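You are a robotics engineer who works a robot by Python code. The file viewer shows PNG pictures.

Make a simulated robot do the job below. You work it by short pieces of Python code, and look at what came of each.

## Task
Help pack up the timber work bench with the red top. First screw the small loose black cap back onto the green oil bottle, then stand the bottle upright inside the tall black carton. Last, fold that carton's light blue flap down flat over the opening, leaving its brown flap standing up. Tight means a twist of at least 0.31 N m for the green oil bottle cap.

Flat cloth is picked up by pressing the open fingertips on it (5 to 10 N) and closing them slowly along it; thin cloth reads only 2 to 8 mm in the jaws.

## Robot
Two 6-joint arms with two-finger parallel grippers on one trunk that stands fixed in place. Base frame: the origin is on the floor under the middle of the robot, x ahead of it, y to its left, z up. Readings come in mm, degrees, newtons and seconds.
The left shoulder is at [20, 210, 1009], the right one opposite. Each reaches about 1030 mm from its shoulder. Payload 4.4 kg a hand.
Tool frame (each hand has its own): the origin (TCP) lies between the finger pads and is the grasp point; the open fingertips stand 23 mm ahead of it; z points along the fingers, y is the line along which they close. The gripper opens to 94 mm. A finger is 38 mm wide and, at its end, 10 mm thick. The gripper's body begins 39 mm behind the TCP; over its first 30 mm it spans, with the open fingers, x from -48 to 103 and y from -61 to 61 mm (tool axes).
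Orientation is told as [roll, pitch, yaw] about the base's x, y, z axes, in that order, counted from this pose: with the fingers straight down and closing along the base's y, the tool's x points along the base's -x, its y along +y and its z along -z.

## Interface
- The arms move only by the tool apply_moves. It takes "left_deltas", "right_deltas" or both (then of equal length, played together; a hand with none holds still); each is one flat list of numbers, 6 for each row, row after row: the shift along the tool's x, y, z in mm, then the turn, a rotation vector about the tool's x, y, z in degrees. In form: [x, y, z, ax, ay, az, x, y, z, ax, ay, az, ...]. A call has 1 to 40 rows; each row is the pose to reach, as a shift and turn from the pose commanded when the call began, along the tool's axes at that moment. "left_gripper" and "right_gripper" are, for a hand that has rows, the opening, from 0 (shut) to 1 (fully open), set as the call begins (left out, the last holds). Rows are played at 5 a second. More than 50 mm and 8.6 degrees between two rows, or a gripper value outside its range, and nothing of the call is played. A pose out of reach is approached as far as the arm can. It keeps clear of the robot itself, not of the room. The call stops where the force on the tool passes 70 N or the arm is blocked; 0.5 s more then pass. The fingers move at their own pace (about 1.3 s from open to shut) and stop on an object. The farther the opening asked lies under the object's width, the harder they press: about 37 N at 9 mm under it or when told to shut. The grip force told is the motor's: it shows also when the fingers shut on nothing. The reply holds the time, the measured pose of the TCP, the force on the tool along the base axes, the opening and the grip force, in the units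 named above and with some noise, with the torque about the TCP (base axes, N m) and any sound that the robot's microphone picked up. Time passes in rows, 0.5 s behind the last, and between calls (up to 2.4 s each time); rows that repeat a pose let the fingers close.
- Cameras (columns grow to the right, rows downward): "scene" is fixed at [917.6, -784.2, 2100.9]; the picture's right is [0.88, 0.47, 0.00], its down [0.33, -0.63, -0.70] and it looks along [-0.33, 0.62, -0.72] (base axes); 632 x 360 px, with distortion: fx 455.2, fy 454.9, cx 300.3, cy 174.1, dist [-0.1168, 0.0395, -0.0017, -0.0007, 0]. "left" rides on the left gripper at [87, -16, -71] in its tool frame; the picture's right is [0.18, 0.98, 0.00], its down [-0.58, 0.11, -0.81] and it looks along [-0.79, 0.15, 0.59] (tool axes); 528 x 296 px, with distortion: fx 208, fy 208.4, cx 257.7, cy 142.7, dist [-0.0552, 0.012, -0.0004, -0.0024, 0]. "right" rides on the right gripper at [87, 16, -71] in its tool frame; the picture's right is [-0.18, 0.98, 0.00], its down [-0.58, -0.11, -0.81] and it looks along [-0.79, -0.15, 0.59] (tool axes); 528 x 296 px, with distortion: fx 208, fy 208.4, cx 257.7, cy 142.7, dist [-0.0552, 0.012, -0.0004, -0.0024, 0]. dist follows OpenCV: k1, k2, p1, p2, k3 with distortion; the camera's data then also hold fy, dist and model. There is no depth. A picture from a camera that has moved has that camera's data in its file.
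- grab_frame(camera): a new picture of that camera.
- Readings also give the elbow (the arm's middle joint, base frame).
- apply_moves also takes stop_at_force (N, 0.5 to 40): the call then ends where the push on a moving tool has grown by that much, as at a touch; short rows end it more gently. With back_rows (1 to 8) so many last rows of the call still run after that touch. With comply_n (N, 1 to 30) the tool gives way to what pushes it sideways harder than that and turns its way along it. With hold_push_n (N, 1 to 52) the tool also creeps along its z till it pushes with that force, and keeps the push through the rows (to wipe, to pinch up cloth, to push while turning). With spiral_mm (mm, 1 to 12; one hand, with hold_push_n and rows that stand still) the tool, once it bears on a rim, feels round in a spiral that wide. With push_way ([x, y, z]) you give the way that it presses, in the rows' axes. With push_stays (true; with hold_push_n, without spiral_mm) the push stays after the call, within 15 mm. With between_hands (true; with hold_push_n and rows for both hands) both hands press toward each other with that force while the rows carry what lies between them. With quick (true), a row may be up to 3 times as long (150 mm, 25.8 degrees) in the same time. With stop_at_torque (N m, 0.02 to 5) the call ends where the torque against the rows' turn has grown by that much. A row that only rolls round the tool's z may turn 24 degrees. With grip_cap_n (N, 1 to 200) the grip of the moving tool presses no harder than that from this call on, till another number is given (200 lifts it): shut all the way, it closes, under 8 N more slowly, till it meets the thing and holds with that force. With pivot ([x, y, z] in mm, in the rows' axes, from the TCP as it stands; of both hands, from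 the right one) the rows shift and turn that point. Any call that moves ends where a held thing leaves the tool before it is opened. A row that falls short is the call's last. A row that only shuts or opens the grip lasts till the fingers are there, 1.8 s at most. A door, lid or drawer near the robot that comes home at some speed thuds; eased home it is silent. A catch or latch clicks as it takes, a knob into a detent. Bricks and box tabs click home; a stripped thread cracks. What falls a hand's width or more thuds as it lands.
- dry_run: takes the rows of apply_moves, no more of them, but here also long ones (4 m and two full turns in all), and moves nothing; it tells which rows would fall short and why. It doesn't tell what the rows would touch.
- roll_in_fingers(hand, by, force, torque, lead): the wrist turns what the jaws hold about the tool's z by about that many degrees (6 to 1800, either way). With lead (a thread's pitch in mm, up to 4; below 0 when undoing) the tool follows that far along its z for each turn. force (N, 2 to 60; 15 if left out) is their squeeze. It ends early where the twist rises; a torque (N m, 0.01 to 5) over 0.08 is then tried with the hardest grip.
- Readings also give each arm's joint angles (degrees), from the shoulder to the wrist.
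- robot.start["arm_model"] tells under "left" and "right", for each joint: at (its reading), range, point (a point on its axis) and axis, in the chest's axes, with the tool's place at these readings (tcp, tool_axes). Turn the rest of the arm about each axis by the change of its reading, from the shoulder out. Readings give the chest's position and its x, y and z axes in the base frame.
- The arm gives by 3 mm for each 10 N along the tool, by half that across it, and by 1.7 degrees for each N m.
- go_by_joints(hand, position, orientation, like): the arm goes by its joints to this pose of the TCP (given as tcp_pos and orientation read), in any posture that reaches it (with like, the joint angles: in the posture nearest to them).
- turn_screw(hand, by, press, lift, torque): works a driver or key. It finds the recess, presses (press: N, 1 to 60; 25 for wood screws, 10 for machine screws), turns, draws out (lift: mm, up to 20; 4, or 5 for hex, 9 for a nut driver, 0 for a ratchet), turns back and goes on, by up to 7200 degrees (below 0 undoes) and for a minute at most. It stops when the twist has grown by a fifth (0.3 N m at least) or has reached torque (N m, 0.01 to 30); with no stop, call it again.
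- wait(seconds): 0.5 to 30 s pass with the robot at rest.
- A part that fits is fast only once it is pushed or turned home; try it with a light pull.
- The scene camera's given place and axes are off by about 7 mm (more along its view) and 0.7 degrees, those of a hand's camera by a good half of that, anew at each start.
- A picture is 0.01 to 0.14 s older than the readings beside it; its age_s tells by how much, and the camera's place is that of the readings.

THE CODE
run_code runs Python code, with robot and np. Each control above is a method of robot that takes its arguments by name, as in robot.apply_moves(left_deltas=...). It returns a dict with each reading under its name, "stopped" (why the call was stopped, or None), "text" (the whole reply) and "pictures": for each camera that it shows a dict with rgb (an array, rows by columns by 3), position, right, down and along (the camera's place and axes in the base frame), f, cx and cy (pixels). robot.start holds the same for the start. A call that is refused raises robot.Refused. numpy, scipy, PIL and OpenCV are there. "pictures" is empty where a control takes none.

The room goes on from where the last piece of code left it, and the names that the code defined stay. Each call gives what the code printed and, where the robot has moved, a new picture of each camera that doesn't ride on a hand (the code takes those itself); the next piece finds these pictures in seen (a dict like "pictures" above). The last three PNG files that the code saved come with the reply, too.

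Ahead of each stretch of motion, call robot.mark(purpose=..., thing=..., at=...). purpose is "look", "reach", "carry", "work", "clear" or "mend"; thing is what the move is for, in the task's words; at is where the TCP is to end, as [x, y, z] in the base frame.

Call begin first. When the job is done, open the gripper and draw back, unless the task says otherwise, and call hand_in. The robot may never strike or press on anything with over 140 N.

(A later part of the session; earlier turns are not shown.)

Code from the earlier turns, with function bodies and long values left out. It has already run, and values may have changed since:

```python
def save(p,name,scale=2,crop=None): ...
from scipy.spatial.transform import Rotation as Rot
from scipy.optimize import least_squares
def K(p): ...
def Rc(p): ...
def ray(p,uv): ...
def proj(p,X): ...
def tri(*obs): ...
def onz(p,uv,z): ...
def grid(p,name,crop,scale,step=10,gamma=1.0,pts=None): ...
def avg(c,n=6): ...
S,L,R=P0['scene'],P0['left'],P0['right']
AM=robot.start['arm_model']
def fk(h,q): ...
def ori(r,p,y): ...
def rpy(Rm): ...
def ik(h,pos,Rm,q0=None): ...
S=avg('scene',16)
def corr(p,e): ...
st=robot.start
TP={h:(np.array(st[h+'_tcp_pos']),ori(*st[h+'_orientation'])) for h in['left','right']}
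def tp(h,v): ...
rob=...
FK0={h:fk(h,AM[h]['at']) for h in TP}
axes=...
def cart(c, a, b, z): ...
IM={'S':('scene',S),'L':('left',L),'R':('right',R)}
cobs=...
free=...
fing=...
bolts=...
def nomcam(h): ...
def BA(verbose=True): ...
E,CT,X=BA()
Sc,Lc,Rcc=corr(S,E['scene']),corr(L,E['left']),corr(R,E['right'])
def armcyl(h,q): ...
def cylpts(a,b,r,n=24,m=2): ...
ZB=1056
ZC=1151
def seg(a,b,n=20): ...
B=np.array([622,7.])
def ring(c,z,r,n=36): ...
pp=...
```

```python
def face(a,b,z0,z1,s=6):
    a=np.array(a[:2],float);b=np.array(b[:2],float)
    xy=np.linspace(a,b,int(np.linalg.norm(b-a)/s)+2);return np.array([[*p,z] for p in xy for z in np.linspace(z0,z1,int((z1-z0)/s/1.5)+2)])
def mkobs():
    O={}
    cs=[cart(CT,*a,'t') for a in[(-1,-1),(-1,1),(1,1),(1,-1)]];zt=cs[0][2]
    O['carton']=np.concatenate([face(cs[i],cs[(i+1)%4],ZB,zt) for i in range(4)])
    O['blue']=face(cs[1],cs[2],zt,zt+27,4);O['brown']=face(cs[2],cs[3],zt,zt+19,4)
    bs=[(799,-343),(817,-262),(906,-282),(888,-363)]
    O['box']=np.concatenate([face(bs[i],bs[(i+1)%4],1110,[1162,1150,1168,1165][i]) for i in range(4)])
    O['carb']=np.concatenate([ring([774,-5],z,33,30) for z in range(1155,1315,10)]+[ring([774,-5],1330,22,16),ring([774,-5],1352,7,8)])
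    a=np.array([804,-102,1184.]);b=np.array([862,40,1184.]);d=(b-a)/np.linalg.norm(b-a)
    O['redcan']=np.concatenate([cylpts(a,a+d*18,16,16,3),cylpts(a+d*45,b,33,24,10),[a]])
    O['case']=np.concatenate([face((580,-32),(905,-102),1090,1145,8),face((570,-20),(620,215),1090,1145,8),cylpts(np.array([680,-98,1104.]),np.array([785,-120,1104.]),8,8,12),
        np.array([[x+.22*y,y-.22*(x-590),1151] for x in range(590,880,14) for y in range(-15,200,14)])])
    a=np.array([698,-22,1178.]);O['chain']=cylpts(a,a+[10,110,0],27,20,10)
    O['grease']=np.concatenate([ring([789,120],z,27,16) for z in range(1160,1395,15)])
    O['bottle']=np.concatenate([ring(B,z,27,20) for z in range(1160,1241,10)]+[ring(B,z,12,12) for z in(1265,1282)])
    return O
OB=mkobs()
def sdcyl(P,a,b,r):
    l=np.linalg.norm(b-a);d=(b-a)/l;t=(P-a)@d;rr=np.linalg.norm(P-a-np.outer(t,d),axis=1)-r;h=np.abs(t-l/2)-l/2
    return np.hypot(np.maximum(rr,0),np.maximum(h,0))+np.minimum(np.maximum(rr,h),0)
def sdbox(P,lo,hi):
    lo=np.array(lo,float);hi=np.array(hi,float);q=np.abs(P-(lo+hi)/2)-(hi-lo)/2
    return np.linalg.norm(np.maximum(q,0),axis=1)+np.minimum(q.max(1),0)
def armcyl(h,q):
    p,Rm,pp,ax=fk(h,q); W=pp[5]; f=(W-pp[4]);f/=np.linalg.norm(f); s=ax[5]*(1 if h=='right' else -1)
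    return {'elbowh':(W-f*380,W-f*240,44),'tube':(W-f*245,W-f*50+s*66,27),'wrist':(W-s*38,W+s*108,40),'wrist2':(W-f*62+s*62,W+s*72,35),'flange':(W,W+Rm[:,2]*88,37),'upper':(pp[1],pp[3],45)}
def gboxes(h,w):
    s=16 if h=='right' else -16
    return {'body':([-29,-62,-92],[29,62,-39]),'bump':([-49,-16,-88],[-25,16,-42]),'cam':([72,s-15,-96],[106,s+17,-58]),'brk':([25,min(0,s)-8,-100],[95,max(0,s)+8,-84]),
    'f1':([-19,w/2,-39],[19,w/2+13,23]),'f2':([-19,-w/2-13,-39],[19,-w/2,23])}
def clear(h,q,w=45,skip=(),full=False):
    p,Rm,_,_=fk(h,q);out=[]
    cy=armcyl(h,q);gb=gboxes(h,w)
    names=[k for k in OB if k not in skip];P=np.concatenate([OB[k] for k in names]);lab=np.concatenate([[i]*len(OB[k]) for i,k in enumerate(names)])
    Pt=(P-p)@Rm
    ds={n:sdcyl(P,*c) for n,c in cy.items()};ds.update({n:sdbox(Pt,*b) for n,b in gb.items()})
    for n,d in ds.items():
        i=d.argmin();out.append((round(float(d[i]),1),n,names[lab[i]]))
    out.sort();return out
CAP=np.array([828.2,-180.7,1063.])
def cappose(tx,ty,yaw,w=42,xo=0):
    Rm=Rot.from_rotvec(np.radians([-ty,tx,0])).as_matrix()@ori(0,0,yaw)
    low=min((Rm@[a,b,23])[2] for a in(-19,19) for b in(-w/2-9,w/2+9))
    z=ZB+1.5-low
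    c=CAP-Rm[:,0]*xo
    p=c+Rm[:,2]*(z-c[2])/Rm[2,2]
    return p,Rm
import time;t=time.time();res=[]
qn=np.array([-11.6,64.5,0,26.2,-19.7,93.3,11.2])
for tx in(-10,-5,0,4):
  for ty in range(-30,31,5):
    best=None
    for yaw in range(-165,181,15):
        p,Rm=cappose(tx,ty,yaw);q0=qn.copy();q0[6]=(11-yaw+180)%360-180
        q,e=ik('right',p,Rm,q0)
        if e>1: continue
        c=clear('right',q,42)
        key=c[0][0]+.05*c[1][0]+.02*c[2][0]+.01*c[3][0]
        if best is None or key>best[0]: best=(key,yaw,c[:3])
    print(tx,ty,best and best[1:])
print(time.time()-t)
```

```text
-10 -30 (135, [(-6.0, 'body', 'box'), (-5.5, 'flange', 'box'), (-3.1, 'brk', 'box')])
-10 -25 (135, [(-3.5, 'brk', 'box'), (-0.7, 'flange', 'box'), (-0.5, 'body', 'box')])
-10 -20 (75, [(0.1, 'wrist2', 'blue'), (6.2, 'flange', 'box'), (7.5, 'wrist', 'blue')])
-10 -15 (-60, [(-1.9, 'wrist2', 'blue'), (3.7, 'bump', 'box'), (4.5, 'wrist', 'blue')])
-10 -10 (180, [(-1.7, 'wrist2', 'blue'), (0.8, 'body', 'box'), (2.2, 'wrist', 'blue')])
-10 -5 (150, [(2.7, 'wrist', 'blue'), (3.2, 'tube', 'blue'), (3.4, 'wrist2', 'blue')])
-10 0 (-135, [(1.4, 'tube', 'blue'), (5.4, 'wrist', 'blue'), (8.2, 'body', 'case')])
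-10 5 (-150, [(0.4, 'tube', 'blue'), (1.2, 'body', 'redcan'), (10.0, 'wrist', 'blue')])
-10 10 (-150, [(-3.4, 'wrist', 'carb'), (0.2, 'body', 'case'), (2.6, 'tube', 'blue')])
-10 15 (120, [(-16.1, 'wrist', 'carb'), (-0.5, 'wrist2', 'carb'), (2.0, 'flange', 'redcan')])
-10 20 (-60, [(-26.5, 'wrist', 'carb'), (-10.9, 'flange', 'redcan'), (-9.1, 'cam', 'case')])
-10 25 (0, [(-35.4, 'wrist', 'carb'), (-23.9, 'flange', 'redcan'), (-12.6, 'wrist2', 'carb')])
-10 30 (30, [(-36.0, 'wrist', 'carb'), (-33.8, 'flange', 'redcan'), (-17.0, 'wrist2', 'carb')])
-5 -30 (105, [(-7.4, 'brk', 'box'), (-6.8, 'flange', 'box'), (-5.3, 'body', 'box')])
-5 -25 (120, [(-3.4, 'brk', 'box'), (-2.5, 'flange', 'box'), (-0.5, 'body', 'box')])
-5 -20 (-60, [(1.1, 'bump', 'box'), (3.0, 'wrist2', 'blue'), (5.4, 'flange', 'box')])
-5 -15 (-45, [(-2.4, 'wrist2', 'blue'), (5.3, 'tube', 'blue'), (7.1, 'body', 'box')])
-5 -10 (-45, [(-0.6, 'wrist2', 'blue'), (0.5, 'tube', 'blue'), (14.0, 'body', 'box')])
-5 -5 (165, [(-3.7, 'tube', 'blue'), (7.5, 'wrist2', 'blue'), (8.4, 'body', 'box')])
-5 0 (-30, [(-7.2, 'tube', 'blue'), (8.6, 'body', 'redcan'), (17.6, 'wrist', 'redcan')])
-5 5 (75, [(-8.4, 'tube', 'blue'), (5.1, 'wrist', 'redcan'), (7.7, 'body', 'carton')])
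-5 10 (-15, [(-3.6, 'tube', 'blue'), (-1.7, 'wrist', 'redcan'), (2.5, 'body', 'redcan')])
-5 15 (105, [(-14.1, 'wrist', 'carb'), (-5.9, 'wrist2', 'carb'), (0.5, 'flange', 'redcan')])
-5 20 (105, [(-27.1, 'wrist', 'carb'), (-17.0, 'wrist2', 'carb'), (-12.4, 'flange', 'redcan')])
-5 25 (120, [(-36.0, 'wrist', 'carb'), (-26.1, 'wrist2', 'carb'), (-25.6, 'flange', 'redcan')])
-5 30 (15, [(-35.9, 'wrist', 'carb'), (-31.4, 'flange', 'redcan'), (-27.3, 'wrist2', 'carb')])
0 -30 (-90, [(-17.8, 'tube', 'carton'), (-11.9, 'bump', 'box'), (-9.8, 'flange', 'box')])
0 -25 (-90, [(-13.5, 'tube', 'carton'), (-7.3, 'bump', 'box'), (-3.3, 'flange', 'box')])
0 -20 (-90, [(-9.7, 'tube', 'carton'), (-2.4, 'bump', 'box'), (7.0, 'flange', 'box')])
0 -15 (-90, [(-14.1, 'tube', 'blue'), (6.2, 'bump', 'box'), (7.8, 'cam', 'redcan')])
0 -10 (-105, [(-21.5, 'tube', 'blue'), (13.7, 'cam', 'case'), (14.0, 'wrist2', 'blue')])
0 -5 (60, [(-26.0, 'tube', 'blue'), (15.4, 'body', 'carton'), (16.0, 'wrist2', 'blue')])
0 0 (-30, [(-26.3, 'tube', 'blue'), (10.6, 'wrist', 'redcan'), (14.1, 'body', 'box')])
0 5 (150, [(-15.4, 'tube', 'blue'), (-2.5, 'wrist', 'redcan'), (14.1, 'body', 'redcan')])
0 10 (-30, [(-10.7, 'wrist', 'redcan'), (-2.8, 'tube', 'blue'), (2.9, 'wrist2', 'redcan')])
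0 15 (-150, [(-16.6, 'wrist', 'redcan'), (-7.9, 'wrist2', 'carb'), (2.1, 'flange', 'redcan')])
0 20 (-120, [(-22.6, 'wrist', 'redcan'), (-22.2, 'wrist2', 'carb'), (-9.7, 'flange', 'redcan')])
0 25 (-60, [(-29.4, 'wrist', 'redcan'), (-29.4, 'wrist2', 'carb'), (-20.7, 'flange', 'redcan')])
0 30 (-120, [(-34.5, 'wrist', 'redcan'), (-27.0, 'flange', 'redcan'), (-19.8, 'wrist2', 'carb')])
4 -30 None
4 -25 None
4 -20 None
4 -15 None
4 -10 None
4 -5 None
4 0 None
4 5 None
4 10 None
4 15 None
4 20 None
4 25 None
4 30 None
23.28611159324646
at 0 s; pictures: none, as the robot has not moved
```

```python
qf=np.array([-11.6,64.5,0,26.2,160.3,-93.3,-169])
for tx in(-10,-5,0):
  for ty in range(-10,26,5):
    best=None
    for yaw in range(-165,181,15):
        p,Rm=cappose(tx,ty,yaw);q0=qf.copy();q0[6]=(11-yaw)%360-180
        for sg in(1,-1):
            q0[4]=160*sg
            q,e=ik('right',p,Rm,q0)
            if e>1 or q[5]>0: continue
            c=clear('right',q,42)
            key=c[0][0]+.05*c[1][0]+.02*c[2][0]+.01*c[3][0]
            if best is None or key>best[0]: best=(key,yaw,q[4].round(),c[:3])
            break
    print('flip',tx,ty,best and best[1:])
CT0=CT.copy()
for sh in [(0,-25,0),(0,-35,0),(-8,-40,0),(0,-45,0),(0,-60,0)]:
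  CT=CT0.copy();CT[:3]+=sh;OB=mkobs()
  for tx,ty in[(0,0),(-3,0),(-5,0),(-3,3)]:
    p,Rm=cappose(tx,ty,-25);q,e=ik('right',p,Rm,qn);print(sh,tx,ty,p,q[3].round(),clear('right',q,42)[:4])
CT=CT0.copy();OB=mkobs()
```

```text
flip -10 -10 None
flip -10 -5 None
flip -10 0 (-135, np.float64(159.0), [(-0.5, 'tube', 'brown'), (3.8, 'wrist2', 'brown'), (8.2, 'body', 'case')])
flip -10 5 (135, np.float64(154.0), [(3.7, 'wrist2', 'brown'), (3.8, 'tube', 'brown'), (3.9, 'body', 'carton')])
flip -10 10 (150, np.float64(149.0), [(3.5, 'body', 'redcan'), (4.4, 'wrist2', 'brown'), (8.1, 'tube', 'brown')])
flip -10 15 (105, np.float64(144.0), [(2.0, 'flange', 'redcan'), (4.4, 'body', 'carton'), (5.8, 'bump', 'case')])
flip -10 20 (105, np.float64(139.0), [(-11.0, 'flange', 'redcan'), (2.9, 'wrist2', 'blue'), (4.1, 'wrist', 'redcan')])
flip -10 25 (90, np.float64(134.0), [(-24.0, 'flange', 'redcan'), (0.2, 'wrist2', 'blue'), (0.7, 'body', 'case')])
flip -5 -10 None
flip -5 -5 None
flip -5 0 (-45, np.float64(160.0), [(-9.2, 'tube', 'brown'), (7.1, 'cam', 'redcan'), (15.1, 'body', 'carton')])
flip -5 5 (75, np.float64(155.0), [(-4.1, 'tube', 'brown'), (7.7, 'body', 'carton'), (14.7, 'bump', 'redcan')])
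flip -5 10 (180, np.float64(150.0), [(0.9, 'tube', 'brown'), (2.4, 'body', 'redcan'), (12.8, 'flange', 'redcan')])
flip -5 15 (-15, np.float64(145.0), [(0.6, 'flange', 'redcan'), (4.1, 'body', 'redcan'), (4.8, 'tube', 'brown')])
flip -5 20 (90, np.float64(139.0), [(-12.4, 'flange', 'redcan'), (3.4, 'tube', 'carton'), (4.4, 'wrist', 'redcan')])
flip -5 25 (60, np.float64(134.0), [(-25.5, 'flange', 'redcan'), (-5.5, 'tube', 'blue'), (-3.1, 'cam', 'carton')])
flip 0 -10 None
flip 0 -5 None
flip 0 0 None
flip 0 5 None
flip 0 10 None
flip 0 15 None
flip 0 20 None
flip 0 25 None
(0, -25, 0) 0 0 [ 828.2 -180.7 1080.5] 23.0 [(-4.4, 'tube', 'blue'), (10.6, 'wrist', 'redcan'), (12.6, 'body', 'redcan'), (22.2, 'wrist2', 'redcan')]
(0, -25, 0) -3 0 [ 827.2 -180.7 1082. ] 34.0 [(-3.9, 'tube', 'blue'), (7.7, 'body', 'redcan'), (14.3, 'wrist', 'redcan'), (23.9, 'wrist2', 'redcan')]
(0, -25, 0) -5 0 [ 826.4 -180.7 1083. ] 39.0 [(0.3, 'tube', 'blue'), (5.7, 'body', 'redcan'), (17.5, 'wrist', 'redcan'), (21.8, 'cam', 'case')]
(0, -25, 0) -3 3 [ 827.2 -179.7 1082.5] 35.0 [(1.5, 'tube', 'blue'), (6.2, 'wrist', 'redcan'), (7.6, 'body', 'redcan'), (20.0, 'wrist2', 'redcan')]
(0, -35, 0) 0 0 [ 828.2 -180.7 1080.5] 23.0 [(5.2, 'tube', 'blue'), (10.6, 'wrist', 'redcan'), (12.6, 'body', 'redcan'), (22.2, 'wrist2', 'redcan')]
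(0, -35, 0) -3 0 [ 827.2 -180.7 1082. ] 34.0 [(4.3, 'tube', 'blue'), (7.7, 'body', 'redcan'), (14.3, 'wrist', 'redcan'), (23.9, 'wrist2', 'redcan')]
(0, -35, 0) -5 0 [ 826.4 -180.7 1083. ] 39.0 [(5.7, 'body', 'redcan'), (7.4, 'tube', 'blue'), (17.5, 'wrist', 'redcan'), (21.8, 'cam', 'case')]
(0, -35, 0) -3 3 [ 827.2 -179.7 1082.5] 35.0 [(6.2, 'wrist', 'redcan'), (7.6, 'body', 'redcan'), (10.3, 'tube', 'blue'), (20.0, 'wrist2', 'redcan')]
(-8, -40, 0) 0 0 [ 828.2 -180.7 1080.5] 23.0 [(7.9, 'tube', 'blue'), (10.6, 'wrist', 'redcan'), (12.6, 'body', 'redcan'), (22.2, 'wrist2', 'redcan')]
(-8, -40, 0) -3 0 [ 827.2 -180.7 1082. ] 34.0 [(6.4, 'tube', 'blue'), (7.7, 'body', 'redcan'), (14.3, 'wrist', 'redcan'), (23.9, 'wrist2', 'redcan')]
(-8, -40, 0) -5 0 [ 826.4 -180.7 1083. ] 39.0 [(5.7, 'body', 'redcan'), (9.4, 'tube', 'blue'), (17.5, 'wrist', 'redcan'), (21.8, 'cam', 'case')]
(-8, -40, 0) -3 3 [ 827.2 -179.7 1082.5] 35.0 [(6.2, 'wrist', 'redcan'), (7.6, 'body', 'redcan'), (12.5, 'tube', 'blue'), (20.0, 'wrist2', 'redcan')]
(0, -45, 0) 0 0 [ 828.2 -180.7 1080.5] 23.0 [(10.6, 'wrist', 'redcan'), (12.6, 'body', 'redcan'), (14.8, 'tube', 'blue'), (22.2, 'wrist2', 'redcan')]
(0, -45, 0) -3 0 [ 827.2 -180.7 1082. ] 34.0 [(7.7, 'body', 'redcan'), (13.1, 'tube', 'blue'), (14.3, 'wrist', 'redcan'), (23.9, 'wrist2', 'redcan')]
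(0, -45, 0) -5 0 [ 826.4 -180.7 1083. ] 39.0 [(5.7, 'body', 'redcan'), (15.4, 'tube', 'blue'), (17.5, 'wrist', 'redcan'), (21.8, 'cam', 'case')]
(0, -45, 0) -3 3 [ 827.2 -179.7 1082.5] 35.0 [(6.2, 'wrist', 'redcan'), (7.6, 'body', 'redcan'), (19.4, 'tube', 'blue'), (20.0, 'wrist2', 'redcan')]
(0, -60, 0) 0 0 [ 828.2 -180.7 1080.5] 23.0 [(10.6, 'wrist', 'redcan'), (12.6, 'body', 'redcan'), (22.2, 'wrist2', 'redcan'), (26.8, 'cam', 'case')]
(0, -60, 0) -3 0 [ 827.2 -180.7 1082. ] 34.0 [(7.7, 'body', 'redcan'), (14.3, 'wrist', 'redcan'), (23.9, 'wrist2', 'redcan'), (24.1, 'cam', 'case')]
(0, -60, 0) -5 0 [ 826.4 -180.7 1083. ] 39.0 [(5.7, 'body', 'redcan'), (17.5, 'wrist', 'redcan'), (21.8, 'cam', 'case'), (26.4, 'wrist2', 'redcan')]
(0, -60, 0) -3 3 [ 827.2 -179.7 1082.5] 35.0 [(6.2, 'wrist', 'redcan'), (7.6, 'body', 'redcan'), (20.0, 'wrist2', 'redcan'), (20.7, 'cam', 'case')]
at 0 s; pictures: none, as the robot has not moved
```

```python
for sh in [(0,-36,8),(0,-36,10),(0,-38,8)]:
  CT=CT0.copy();CT[:3]+=sh;OB=mkobs()
  for yaw in(-25,-32,-40):
    p,Rm=cappose(0,0,yaw);q,e=ik('right',p,Rm,qn);print(sh,yaw,clear('right',q,42)[:5])
CT=CT0.copy();OB=mkobs()
r=robot.grab_frame(camera='right');print([k for k in r])
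def meas(n=8):
    rs=[robot.grab_frame(camera='right') for i in range(n)];o={}
    for h in('left','right'):
        ps=np.array([r[h+'_tcp_pos'] for r in rs])
        o[h]=dict(p=ps.mean(0),sd=ps.std(0),R=Rot.from_matrix([ori(*r[h+'_orientation']) for r in rs]).mean().as_matrix(),q=np.mean([r[h+'_joint angles'] for r in rs],0),
                  F=np.mean([r[h+'_wrist_force'] for r in rs],0),T=np.mean([r[h+'_torque'] for r in rs],0),w=np.mean([r[h+'_gripper_width'] for r in rs]))
    return o
try:
    m=meas();print(m)
except Exception as e: print(e, r['text'])
```

```text
(0, -36, 8) -25 [(10.6, 'wrist', 'redcan'), (10.8, 'tube', 'blue'), (12.6, 'body', 'redcan'), (22.2, 'wrist2', 'redcan'), (26.8, 'cam', 'case')]
(0, -36, 8) -32 [(10.6, 'wrist', 'redcan'), (10.8, 'tube', 'blue'), (13.7, 'body', 'box'), (18.5, 'cam', 'redcan'), (22.2, 'wrist2', 'redcan')]
(0, -36, 8) -40 [(7.4, 'cam', 'redcan'), (10.6, 'wrist', 'redcan'), (10.8, 'tube', 'blue'), (16.2, 'brk', 'redcan'), (16.5, 'body', 'box')]
(0, -36, 10) -25 [(10.6, 'wrist', 'redcan'), (12.2, 'tube', 'blue'), (12.6, 'body', 'redcan'), (22.2, 'wrist2', 'redcan'), (26.8, 'cam', 'case')]
(0, -36, 10) -32 [(10.6, 'wrist', 'redcan'), (12.2, 'tube', 'blue'), (13.7, 'body', 'box'), (18.5, 'cam', 'redcan'), (22.2, 'wrist2', 'redcan')]
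(0, -36, 10) -40 [(7.4, 'cam', 'redcan'), (10.6, 'wrist', 'redcan'), (12.2, 'tube', 'blue'), (16.2, 'brk', 'redcan'), (16.5, 'body', 'box')]
(0, -38, 8) -25 [(10.6, 'wrist', 'redcan'), (12.6, 'body', 'redcan'), (12.7, 'tube', 'blue'), (22.2, 'wrist2', 'redcan'), (26.8, 'cam', 'case')]
(0, -38, 8) -32 [(10.6, 'wrist', 'redcan'), (12.7, 'tube', 'blue'), (13.7, 'body', 'box'), (18.5, 'cam', 'redcan'), (22.2, 'wrist2', 'redcan')]
(0, -38, 8) -40 [(7.4, 'cam', 'redcan'), (10.6, 'wrist', 'redcan'), (12.7, 'tube', 'blue'), (16.2, 'brk', 'redcan'), (16.5, 'body', 'box')]
['stopped', 'text', 'taken', 'pictures']
'left_tcp_pos' taken
at 0 s; pictures: none, as the robot has not moved
```

```python
from scipy.interpolate import PchipInterpolator
CMD={h:(FK0[h][0]*.5+TP[h][0]*.5,ori(0,0,-9)) for h in TP}
Q={h:np.array(st[h+'_joint angles']) for h in TP}
LAST=st
def curve(h,wps,start=None):
    # wps: list of (pos,R); smooth curve through them
    P=[start or CMD[h]]+[(np.array(p,float),Rm) for p,Rm in wps]
    rv=[Rot.from_matrix(P[i+1][1]@P[i][1].T).as_rotvec() for i in range(len(P)-1)]
    d=[max(np.linalg.norm(P[i+1][0]-P[i][0])/40,np.degrees(np.linalg.norm(rv[i]))/7,1e-3) for i in range(len(rv))]
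    s=np.r_[0,np.cumsum(d)];s/=s[-1]
    fp=PchipInterpolator(s,np.array([p for p,_ in P]))
    def f(t):
        i=min(np.searchsorted(s,t,side='right')-1,len(rv)-1);k=(t-s[i])/(s[i+1]-s[i])
        return fp(t),Rot.from_rotvec(rv[i]*k).as_matrix()@P[i][1]
    return f
def ease(n):
    w=np.ones(n)
    if n>=4: w[0]=w[-1]=.45
    if n>=7: w[0]=w[-1]=.35;w[1]=w[-2]=.75
    return np.cumsum(w)/w.sum()
def plan(v=40,w=8,nmin=1,**hw):
    fs={h:curve(h,x) for h,x in hw.items()}
    for n in range(nmin,41):
        out={h:[f(t) for t in np.r_[0,ease(n)]] for h,f in fs.items()}
        if all(np.linalg.norm(b[0]-a[0])<=v and Rot.from_matrix(b[1]@a[1].T).magnitude()<=np.radians(w) for o in out.values() for a,b in zip(o,o[1:])):
            return {h:o[1:] for h,o in out.items()}
    raise Exception('too long')
def rows(h,poses):
    p0,Ra=CMD[h]
    return [float(x) for p,Rm in poses for x in np.r_[Ra.T@(p-p0),Rot.from_matrix(Ra.T@Rm).as_rotvec(degrees=True)]]
def check(pl,w=45,skip=(),every=1):
    for h,ps in pl.items():
        q=Q[h]
        for i,(p,Rm) in enumerate(ps):
            q,e=ik(h,p,Rm,q)
            if i%every==0 or i==len(ps)-1: print(h,i,p,q.round(),round(e,1),clear(h,q,w[h] if isinstance(w,dict) else w,skip)[:2])
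def upd(r,hs=('left','right')):
    global LAST;LAST=r
    for h in Q: Q[h]=np.array(r[h+'_joint angles'])
    print('t',r['clock'],'stopped',r['stopped'],{k:v for k,v in r.items() if not k.startswith(('left_','right_','chest')) and k not in('text','pictures','clock','stopped')})
    for h in hs: print(' ',h,r[h+'_tcp_pos'],r[h+'_orientation'],'F',r[h+'_wrist_force'],'T',r[h+'_torque'],'w',r[h+'_gripper_width'],r[h+'_gripper_force'],'cmd',CMD[h][0],'q',Q[h].round())
def cur(h): return np.array(LAST[h+'_tcp_pos']),ori(*LAST[h+'_orientation'])
def run(pl,grip={},**kw):
    a={h+'_deltas':rows(h,ps) for h,ps in pl.items()}
    a.update({h+'_gripper':float(g)/94 for h,g in grip.items()})
    r=robot.apply_moves(**a,**kw)
    for h,ps in pl.items():
        CMD[h]=ps[-1] if r['stopped'] is None else (np.array(r[h+'_tcp_pos']),ori(*r[h+'_orientation']))
    upd(r,tuple(pl));return r
def pic(c,n=6): return corr(avg(c,n),E[c])
def mark(p,t,at): robot.mark(purpose=p,thing=t,at=[float(x) for x in at])
G=cart(CT,-.2,-1,'t');G[1]+=1;print(G)
pl=plan(right=[([G[0]-25,G[1]-2,1325],ori(0,0,-12)),([G[0],G[1],1262],ori(0,0,CT[2]))])
check(pl,28)
mark('reach','tall black carton',[G[0],G[1],1222])
r=run(pl,{'right':28});print(r['text'])
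R1=pic('right');L1=pic('left')
cp=[cart(CT,a,b,z) for a in(-1,1) for b in(-1,1) for z in 'tb']
grid(R1,'r.png',(0,0,528,200),2.8,20,gamma=.6,pts=proj(R1,cp))
grid(L1,'l.png',(0,0,264,296),4,20,gamma=.6,pts=proj(L1,cp))
```

```text
[ 656.9 -251.4 1218.5]
right 0 [ 466.3 -275.2 1437.5] [-26.   9.   0.  69. -19. 110.  30.] 0.0 [(231.2, 'f1', 'carton'), (239.7, 'f2', 'carton')]
right 1 [ 495.  -271.1 1428.9] [-25.  13.   0.  66. -19. 109.  29.] 0.0 [(209.5, 'f1', 'carton'), (217.4, 'f2', 'carton')]
right 2 [ 529.8 -266.1 1414. ] [-23.  17.   0.  63. -19. 108.  29.] 0.0 [(182.2, 'f1', 'carton'), (189.1, 'f2', 'carton')]
right 3 [ 560.7 -261.9 1395.9] [-22.  20.   0.  60. -19. 106.  28.] 0.0 [(156.9, 'f1', 'carton'), (162.5, 'f2', 'carton')]
right 4 [ 587.6 -258.4 1375.2] [-21.  23.   0.  59. -19. 104.  28.] 0.0 [(133.7, 'f1', 'carton'), (138.0, 'f2', 'carton')]
right 5 [ 610.6 -255.6 1352.4] [-19.  26.   0.  58. -19. 102.  28.] 0.0 [(110.9, 'f1', 'carton'), (114.1, 'f2', 'carton')]
right 6 [ 629.7 -253.6 1328.3] [-18.  28.   0.  59. -19.  99.  28.] 0.0 [(86.9, 'f1', 'carton'), (89.3, 'f2', 'carton')]
right 7 [ 644.8 -252.3 1300. ] [-17.  29.   0.  61. -19.  96.  28.] 0.0 [(59.6, 'f1', 'carton'), (60.8, 'f2', 'carton')]
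right 8 [ 653.6 -251.6 1274.4] [-16.  30.   0.  64. -19.  92.  29.] 0.0 [(35.7, 'f2', 'carton'), (35.8, 'f1', 'carton')]
right 9 [ 656.9 -251.4 1262. ] [-16.  30.   0.  65. -19.  91.  29.] 0.0 [(24.3, 'f2', 'carton'), (25.4, 'f1', 'carton')]
t 2.5 stopped None {"right joints allow a turn about the tool's z of": [140.0, -200.0]}
  right [656.5, -250.2, 1262.1] [0.1, 0.2, -12.5] F [0.2, 0.0, 0.3] T [-0.01, 0.01, -0.01] w 27.7 0.0 cmd [ 656.9 -251.4 1262. ] q [-16.  30.   0.  65. -19.  91.  29.]
clock: 2.5
left_tcp_pos: [504.4, 160.7, 1392.6]
left_orientation: [0.0, -0.2, -9.0]
left_wrist_force: [-0.4, -0.3, 0.5]
left_torque: [-0.01, -0.01, -0.02]
left_gripper_width: 94.1
left_gripper_force: 0.0
left_joint angles: [-33.4, 16.0, 0.0, 72.5, -17.2, 102.3, 22.3]
left_elbow: [158.2, 274.1, 1450.5]
right_tcp_pos: [656.5, -250.2, 1262.1]
right_orientation: [0.1, 0.2, -12.5]
right_wrist_force: [0.2, 0.0, 0.3]
right_torque: [-0.01, 0.01, -0.01]
right_gripper_width: 27.7
right_gripper_force: 0.0
right_joint angles: [-15.6, 29.9, 0.0, 64.9, -19.1, 90.9, 28.8]
right_elbow: [283.5, -272.9, 1394.7]
right joints allow a turn about the tool's z of: [140.0, -200.0]
chest position: [0.2, -0.6, 1008.5]
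chest axes: [[1.0, 0.0, 0.0], [0.0, 1.0, 0.0], [0.0, 0.0, 1.0]]
at 2 s; pictures: scene, r.png, l.png
```

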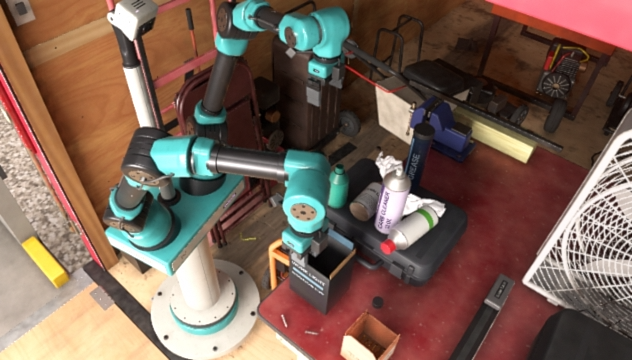

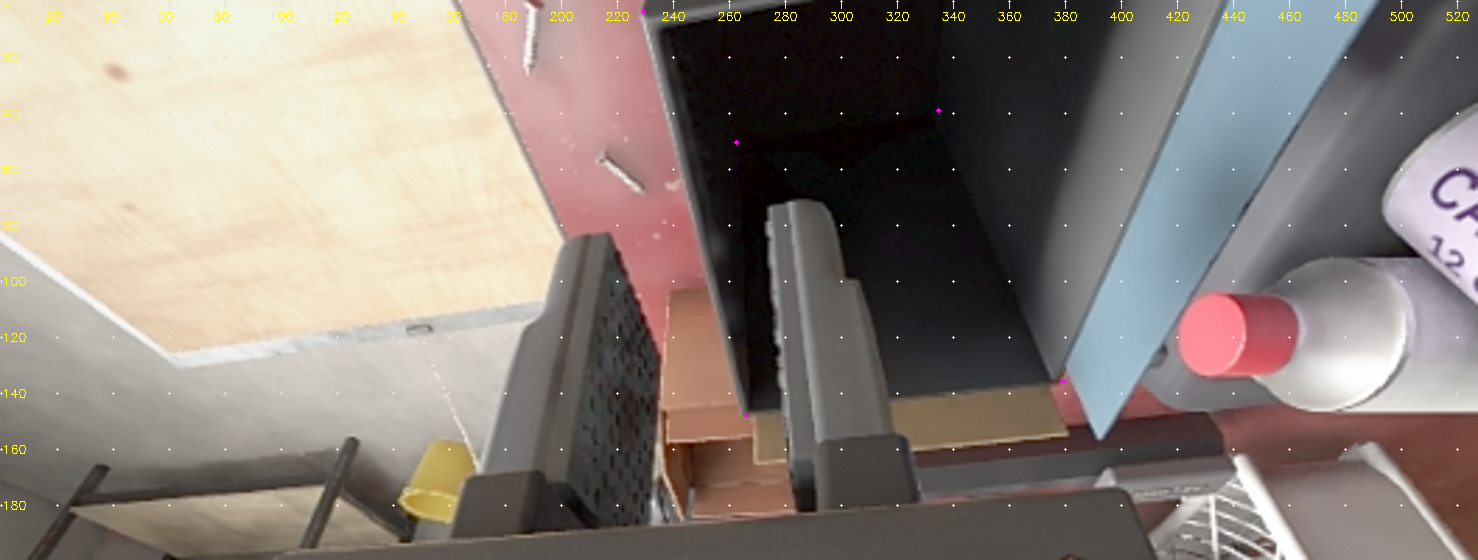

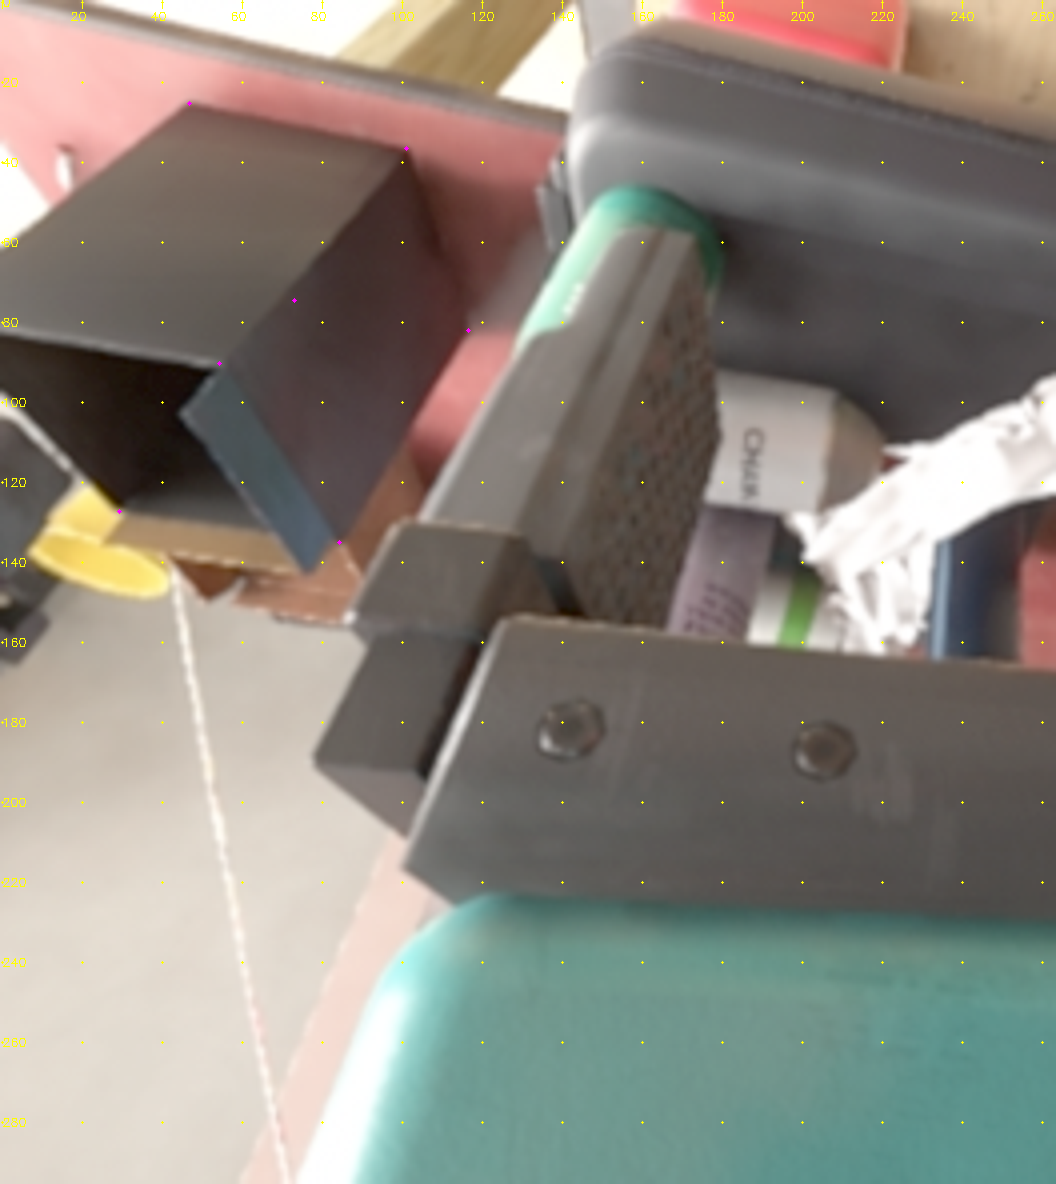

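```python
print('redcap',tri((Sc,(386.3,247.5)),(R1,(432,119))))
print('blue tip',tri((Sc,(353.3,243)),(R1,(392.5,156.7)),(Lc,(76.5,143.3))))
print('s2 tip',tri((Sc,(317.5,333.5)),(R1,(229.5,68))),'s2 head',tri((Sc,(305.5,331.7)),(R1,(215,55.5))))
print('corner',onz(R1,(230.5,6),1218.5),onz(R1,(265.5,147),1218.5))
Rg=ori(0,0,CT[2])
pl=plan(v=20,right=[([G[0],G[1]-1,1219],Rg)])
r=run(pl)
r=run({'right':[CMD['right']]},{'right':0},grip_cap_n=15)
```

```text
redcap (array([ 803.3,  -99.5, 1176.5]), array([2.3, 2.3]))
blue tip (array([ 739.1, -171.4, 1243.9]), array([1.5, 1. , 0.7]))
s2 tip (array([ 731.1, -322.1, 1056.7]), array([0.2, 0.2])) s2 head (array([ 704.5, -331.1, 1057.8]), array([1.1, 1.1]))
corner [ 612.7 -242.4 1218.5] [ 723.4 -267.5 1218.5]
t 3.5 stopped None {"right joints allow a turn about the tool's z of": [140.0, -200.0]}
  right [658.1, -251.5, 1221.7] [0.1, 0.2, -12.5] F [-0.6, 0.0, -0.1] T [-0.01, 0.01, -0.01] w 27.7 0.1 cmd [ 656.9 -252.4 1219. ] q [-14.  29.   0.  72. -19.  85.  30.]
t 5.0 stopped None {"right joints allow a turn about the tool's z of": [140.0, -200.0]}
  right [658.1, -251.5, 1221.5] [0.4, -0.1, -12.4] F [0.3, 0.1, 0.1] T [-0.03, 0.01, 0.02] w 2.4 36.9 cmd [ 656.9 -252.4 1219. ] q [-14.  29.   0.  72. -19.  84.  30.]
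at 5 s; pictures: scene
```

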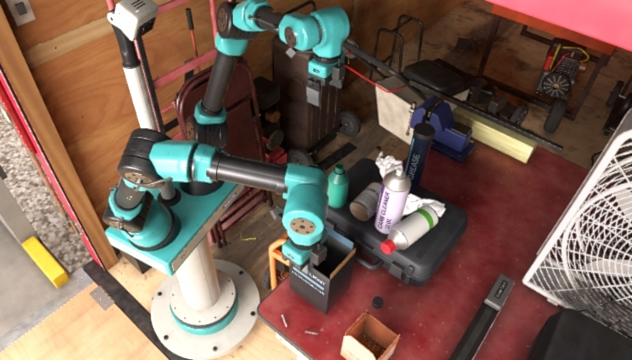

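```python
def Rz(a): return Rot.from_euler('z',a,degrees=True).as_matrix()
c0=np.array([CT0[0],CT0[1],0]);p0,Ra=CMD['right']
p1=c0+[0,-37,0]+Rz(9)@(p0-c0)
mark('work','tall black carton (slide aside to reach the cap)',p1)
pl=plan(v=12,right=[((p0+p1)/2+[0,0,1.5],Rz(4.5)@Ra),(p1,Rz(9)@Ra)])
r=run(pl,stop_at_force=10)
CT=CT0.copy();CT[:3]+=(0,-37,9);OB=mkobs()
R1=pic('right');L1=pic('left');S1=pic('scene')
cp=[cart(CT,a,b,z) for a in(-1,1) for b in(-1,1) for z in 'tb']
grid(R1,'r.png',(0,0,528,200),2.8,20,gamma=.6,pts=proj(R1,cp))
grid(S1,'s.png',(250,150,450,360),5,20,gamma=.6,pts=proj(S1,cp))
```

```text
t 7.0 stopped None {"right joints allow a turn about the tool's z of": [150.0, -180.0]}
  right [665.5, -291.3, 1219.5] [0.6, -0.1, -3.5] F [-0.1, 0.2, 1.6] T [0.09, 0.03, 0.06] w 2.7 15.5 cmd [ 664.2 -292.3 1219. ] q [-11.  30.   0.  69. -19.  85.  16.]
at 7 s; pictures: scene, r.png, s.png
```

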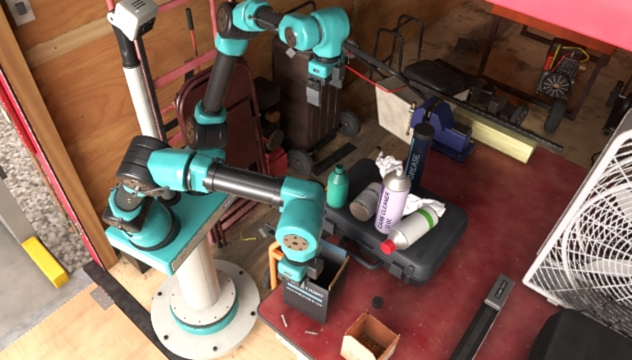

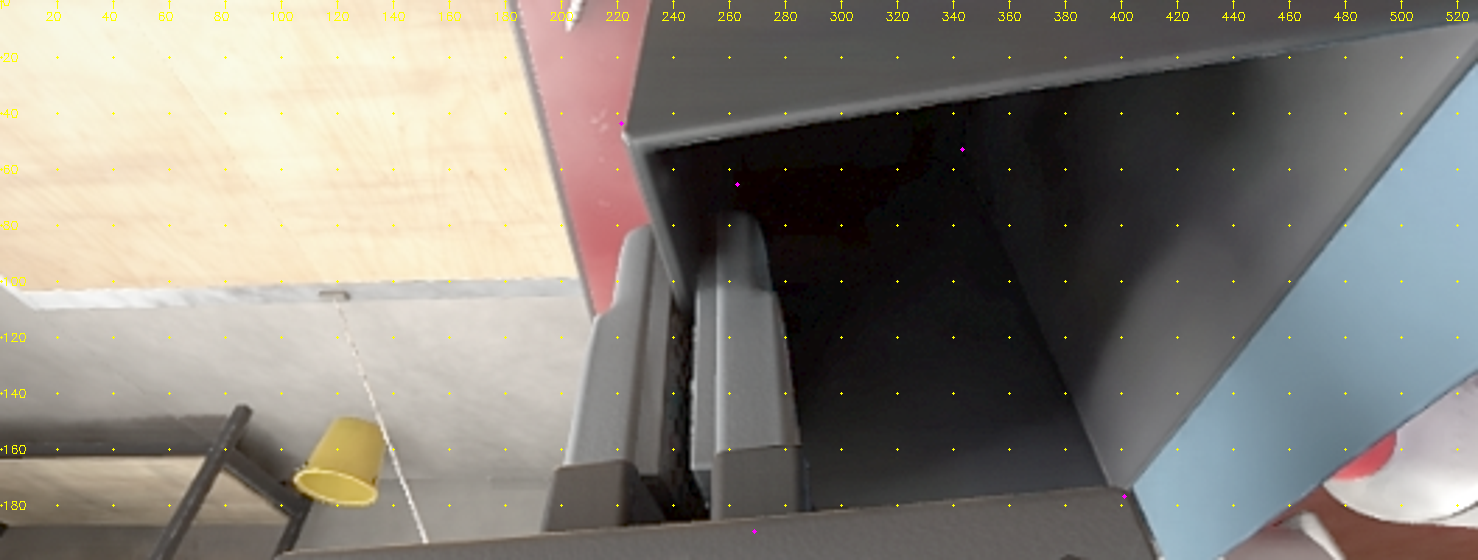

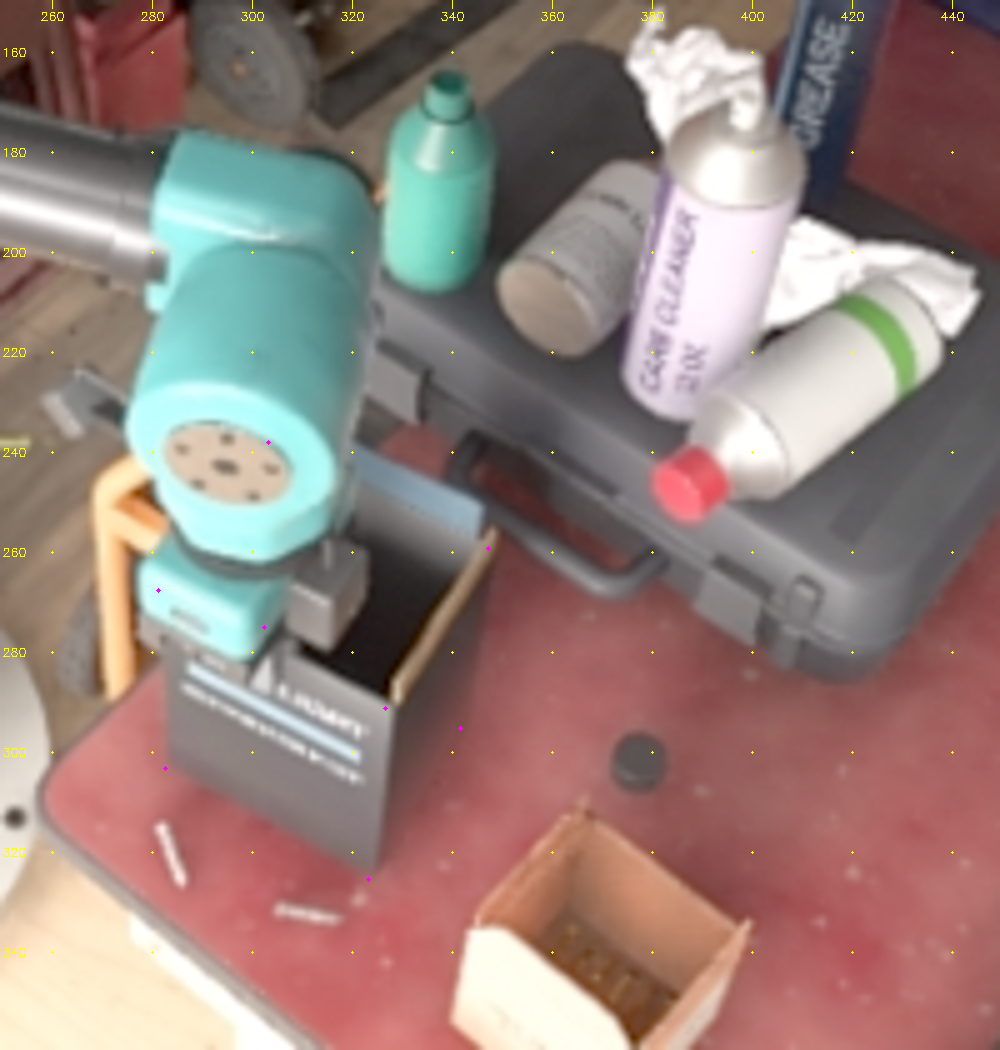

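```python
CT[:2]+=(2,1.5);OB=mkobs()
p0,Ra=CMD['right']
Rcap=ori(0,0,-27)
def minclear(pl,w,skip=(),frm=0):
    o=[]
    for h,ps in pl.items():
        q=Q[h];pp=[CMD[h]]+list(ps)
        for i in range(len(ps)):
            for k in(.5,1):
                a,b=pp[i],pp[i+1]
                q,e=ik(h,a[0]+(b[0]-a[0])*k,Rot.from_rotvec(Rot.from_matrix(b[1]@a[1].T).as_rotvec()*k).as_matrix()@a[1],q)
                if i>=frm: o.append((clear(h,q,w[h] if isinstance(w,dict) else w,skip)[0],h,i,round(e,1)))
    o.sort();return o
pl=plan(right=[(p0+[2,0,45],Ra),([725,-255,1298],ori(0,0,-12)),([812,-190,1255],Rcap),([828,-181,1190],Rcap),([828,-181,1135],Rcap)])
mc=minclear(pl,42);print(len(pl['right']),mc[:4])
if mc[0][0][0]>12:
    mark('clear','tall black carton',p0+[2,0,45])
    run({'right':[CMD['right']]},{'right':42})
    mark('reach','small black cap',[828,-181,1081])
    r=run(pl)
    R1=pic('right');L1=pic('left');S1=pic('scene')
    cp=np.concatenate([ring(CAP,1056,13.2,16),ring(CAP,1070,13.2,16)])
    grid(R1,'r.png',(0,0,528,200),2.8,20,gamma=.6,pts=proj(R1,cp))
    ap=np.concatenate([cylpts(*c,30,2 if n!='tube' else 5) for n,c in armcyl('right',Q['right']).items() if n!='upper'])
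    grid(L1,'l.png',(0,0,200,170),6,20,gamma=.6,pts=proj(L1,ap))
    grid(S1,'s.png',(220,150,450,360),5,20,gamma=.6,pts=proj(S1,ap))
```

```text
13 [((2.2, 'f2', 'brown'), 'right', 6, np.float64(30.7)), ((4.7, 'body', 'brown'), 'right', 9, np.float64(34.5)), ((4.9, 'body', 'redcan'), 'right', 12, np.float64(11.7)), ((4.9, 'body', 'redcan'), 'right', 12, np.float64(13.3))]
at 7 s; pictures: none, as the robot has not moved
```

```python
def lean(t,yaw): return Rot.from_euler('y',-t,degrees=True).as_matrix()@ori(0,0,yaw)
pl=plan(right=[(p0+[2,0,45],Ra),([725,-255,1298],lean(10,-10)),([812,-190,1262],lean(20,-20)),([828,-181,1195],lean(14,-25)),([828,-181,1135],lean(7,-27))])
mc=minclear(pl,42);print(len(pl['right']),mc[:4],max(m[3] for m in mc))
print(robot.dry_run(right_deltas=rows('right',pl['right']+[(np.array([828,-181,1080.]),Rcap)]))['text'])
if mc[0][0][0]>8:
    mark('clear','tall black carton',p0+[2,0,45])
    run({'right':[CMD['right']]},{'right':42})
    mark('reach','small black cap',[828,-181,1081])
    r=run(pl)
    R1=pic('right');L1=pic('left');S1=pic('scene')
    cp=np.concatenate([ring(CAP,1056,13.2,16),ring(CAP,1070,13.2,16)])
    grid(R1,'r.png',(0,0,528,200),2.8,20,gamma=.6,pts=proj(R1,cp))
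    ap=np.concatenate([cylpts(*c,30,2 if n!='tube' else 5) for n,c in armcyl('right',Q['right']).items() if n!='upper'])
    grid(L1,'l.png',(0,0,200,170),6,20,gamma=.6,pts=proj(L1,ap))
    grid(S1,'s.png',(220,150,450,360),5,20,gamma=.6,pts=proj(S1,ap))
```

```text
13 [((7.1, 'body', 'redcan'), 'right', 12, np.float64(0.0)), ((7.1, 'body', 'redcan'), 'right', 12, np.float64(0.0)), ((7.2, 'body', 'redcan'), 'right', 11, np.float64(0.0)), ((10.3, 'body', 'redcan'), 'right', 11, np.float64(0.0))] 0.0
every row is in reach
at 7 s; pictures: scene
```

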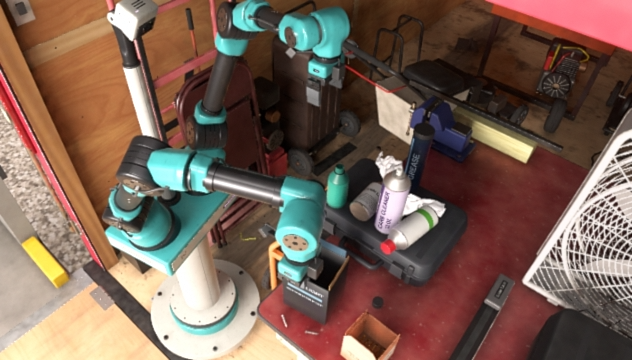

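```python
pl=plan(right=[(p0+[2,0,45],Ra),([725,-257,1298],lean(10,-10)),([812,-197,1262],lean(20,-20)),([828,-189,1195],lean(14,-26)),([828,-187,1135],lean(6.5,-29))])
mc=minclear(pl,42);print(len(pl['right']),mc[:4],max(m[3] for m in mc))
if mc[0][0][0]>8:
    mark('clear','tall black carton',p0+[2,0,45])
    run({'right':[CMD['right']]},{'right':42})
    mark('reach','small black cap',[828,-181,1081])
    r=run(pl)
    R1=pic('right');L1=pic('left');S1=pic('scene')
    cp=np.concatenate([ring(CAP,1056,13.2,16),ring(CAP,1070,13.2,16)])
    grid(R1,'r.png',(100,0,400,200),5,20,gamma=.6,pts=proj(R1,cp))
    ap=np.concatenate([cylpts(*c,30,2 if n!='tube' else 5) for n,c in armcyl('right',Q['right']).items() if n!='upper'])
    grid(L1,'l.png',(0,0,200,200),6,20,gamma=.6,pts=proj(L1,ap))
    grid(S1,'s.png',(220,150,450,360),5,20,gamma=.6,pts=proj(S1,ap))
```

```text
13 [((13.2, 'body', 'box'), 'right', 12, np.float64(0.0)), ((13.4, 'body', 'redcan'), 'right', 11, np.float64(0.0)), ((13.4, 'body', 'redcan'), 'right', 12, np.float64(0.0)), ((15.5, 'body', 'redcan'), 'right', 11, np.float64(0.0))] 0.0
t 7.8 stopped None {"right joints allow a turn about the tool's z of": [150.0, -180.0]}
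  right [665.5, -291.2, 1220.4] [0.0, -0.5, -3.6] F [-0.2, -0.5, 0.2] T [-0.03, 0.0, 0.0] w 41.8 0.1 cmd [ 664.2 -292.3 1219. ] q [-11.  30.   0.  69. -20.  85.  17.]
t 11.1 stopped None {"right joints allow a turn about the tool's z of": [130.0, -210.0]}
  right [827.6, -185.3, 1135.8] [3.2, -5.7, -28.8] F [-0.8, 0.6, -0.1] T [0.02, 0.04, 0.0] w 41.8 0.2 cmd [ 828. -187. 1135.] q [-14.  61.   0.  27. -21.  91.  41.]
at 11 s; pictures: scene, r.png, l.png, s.png
```

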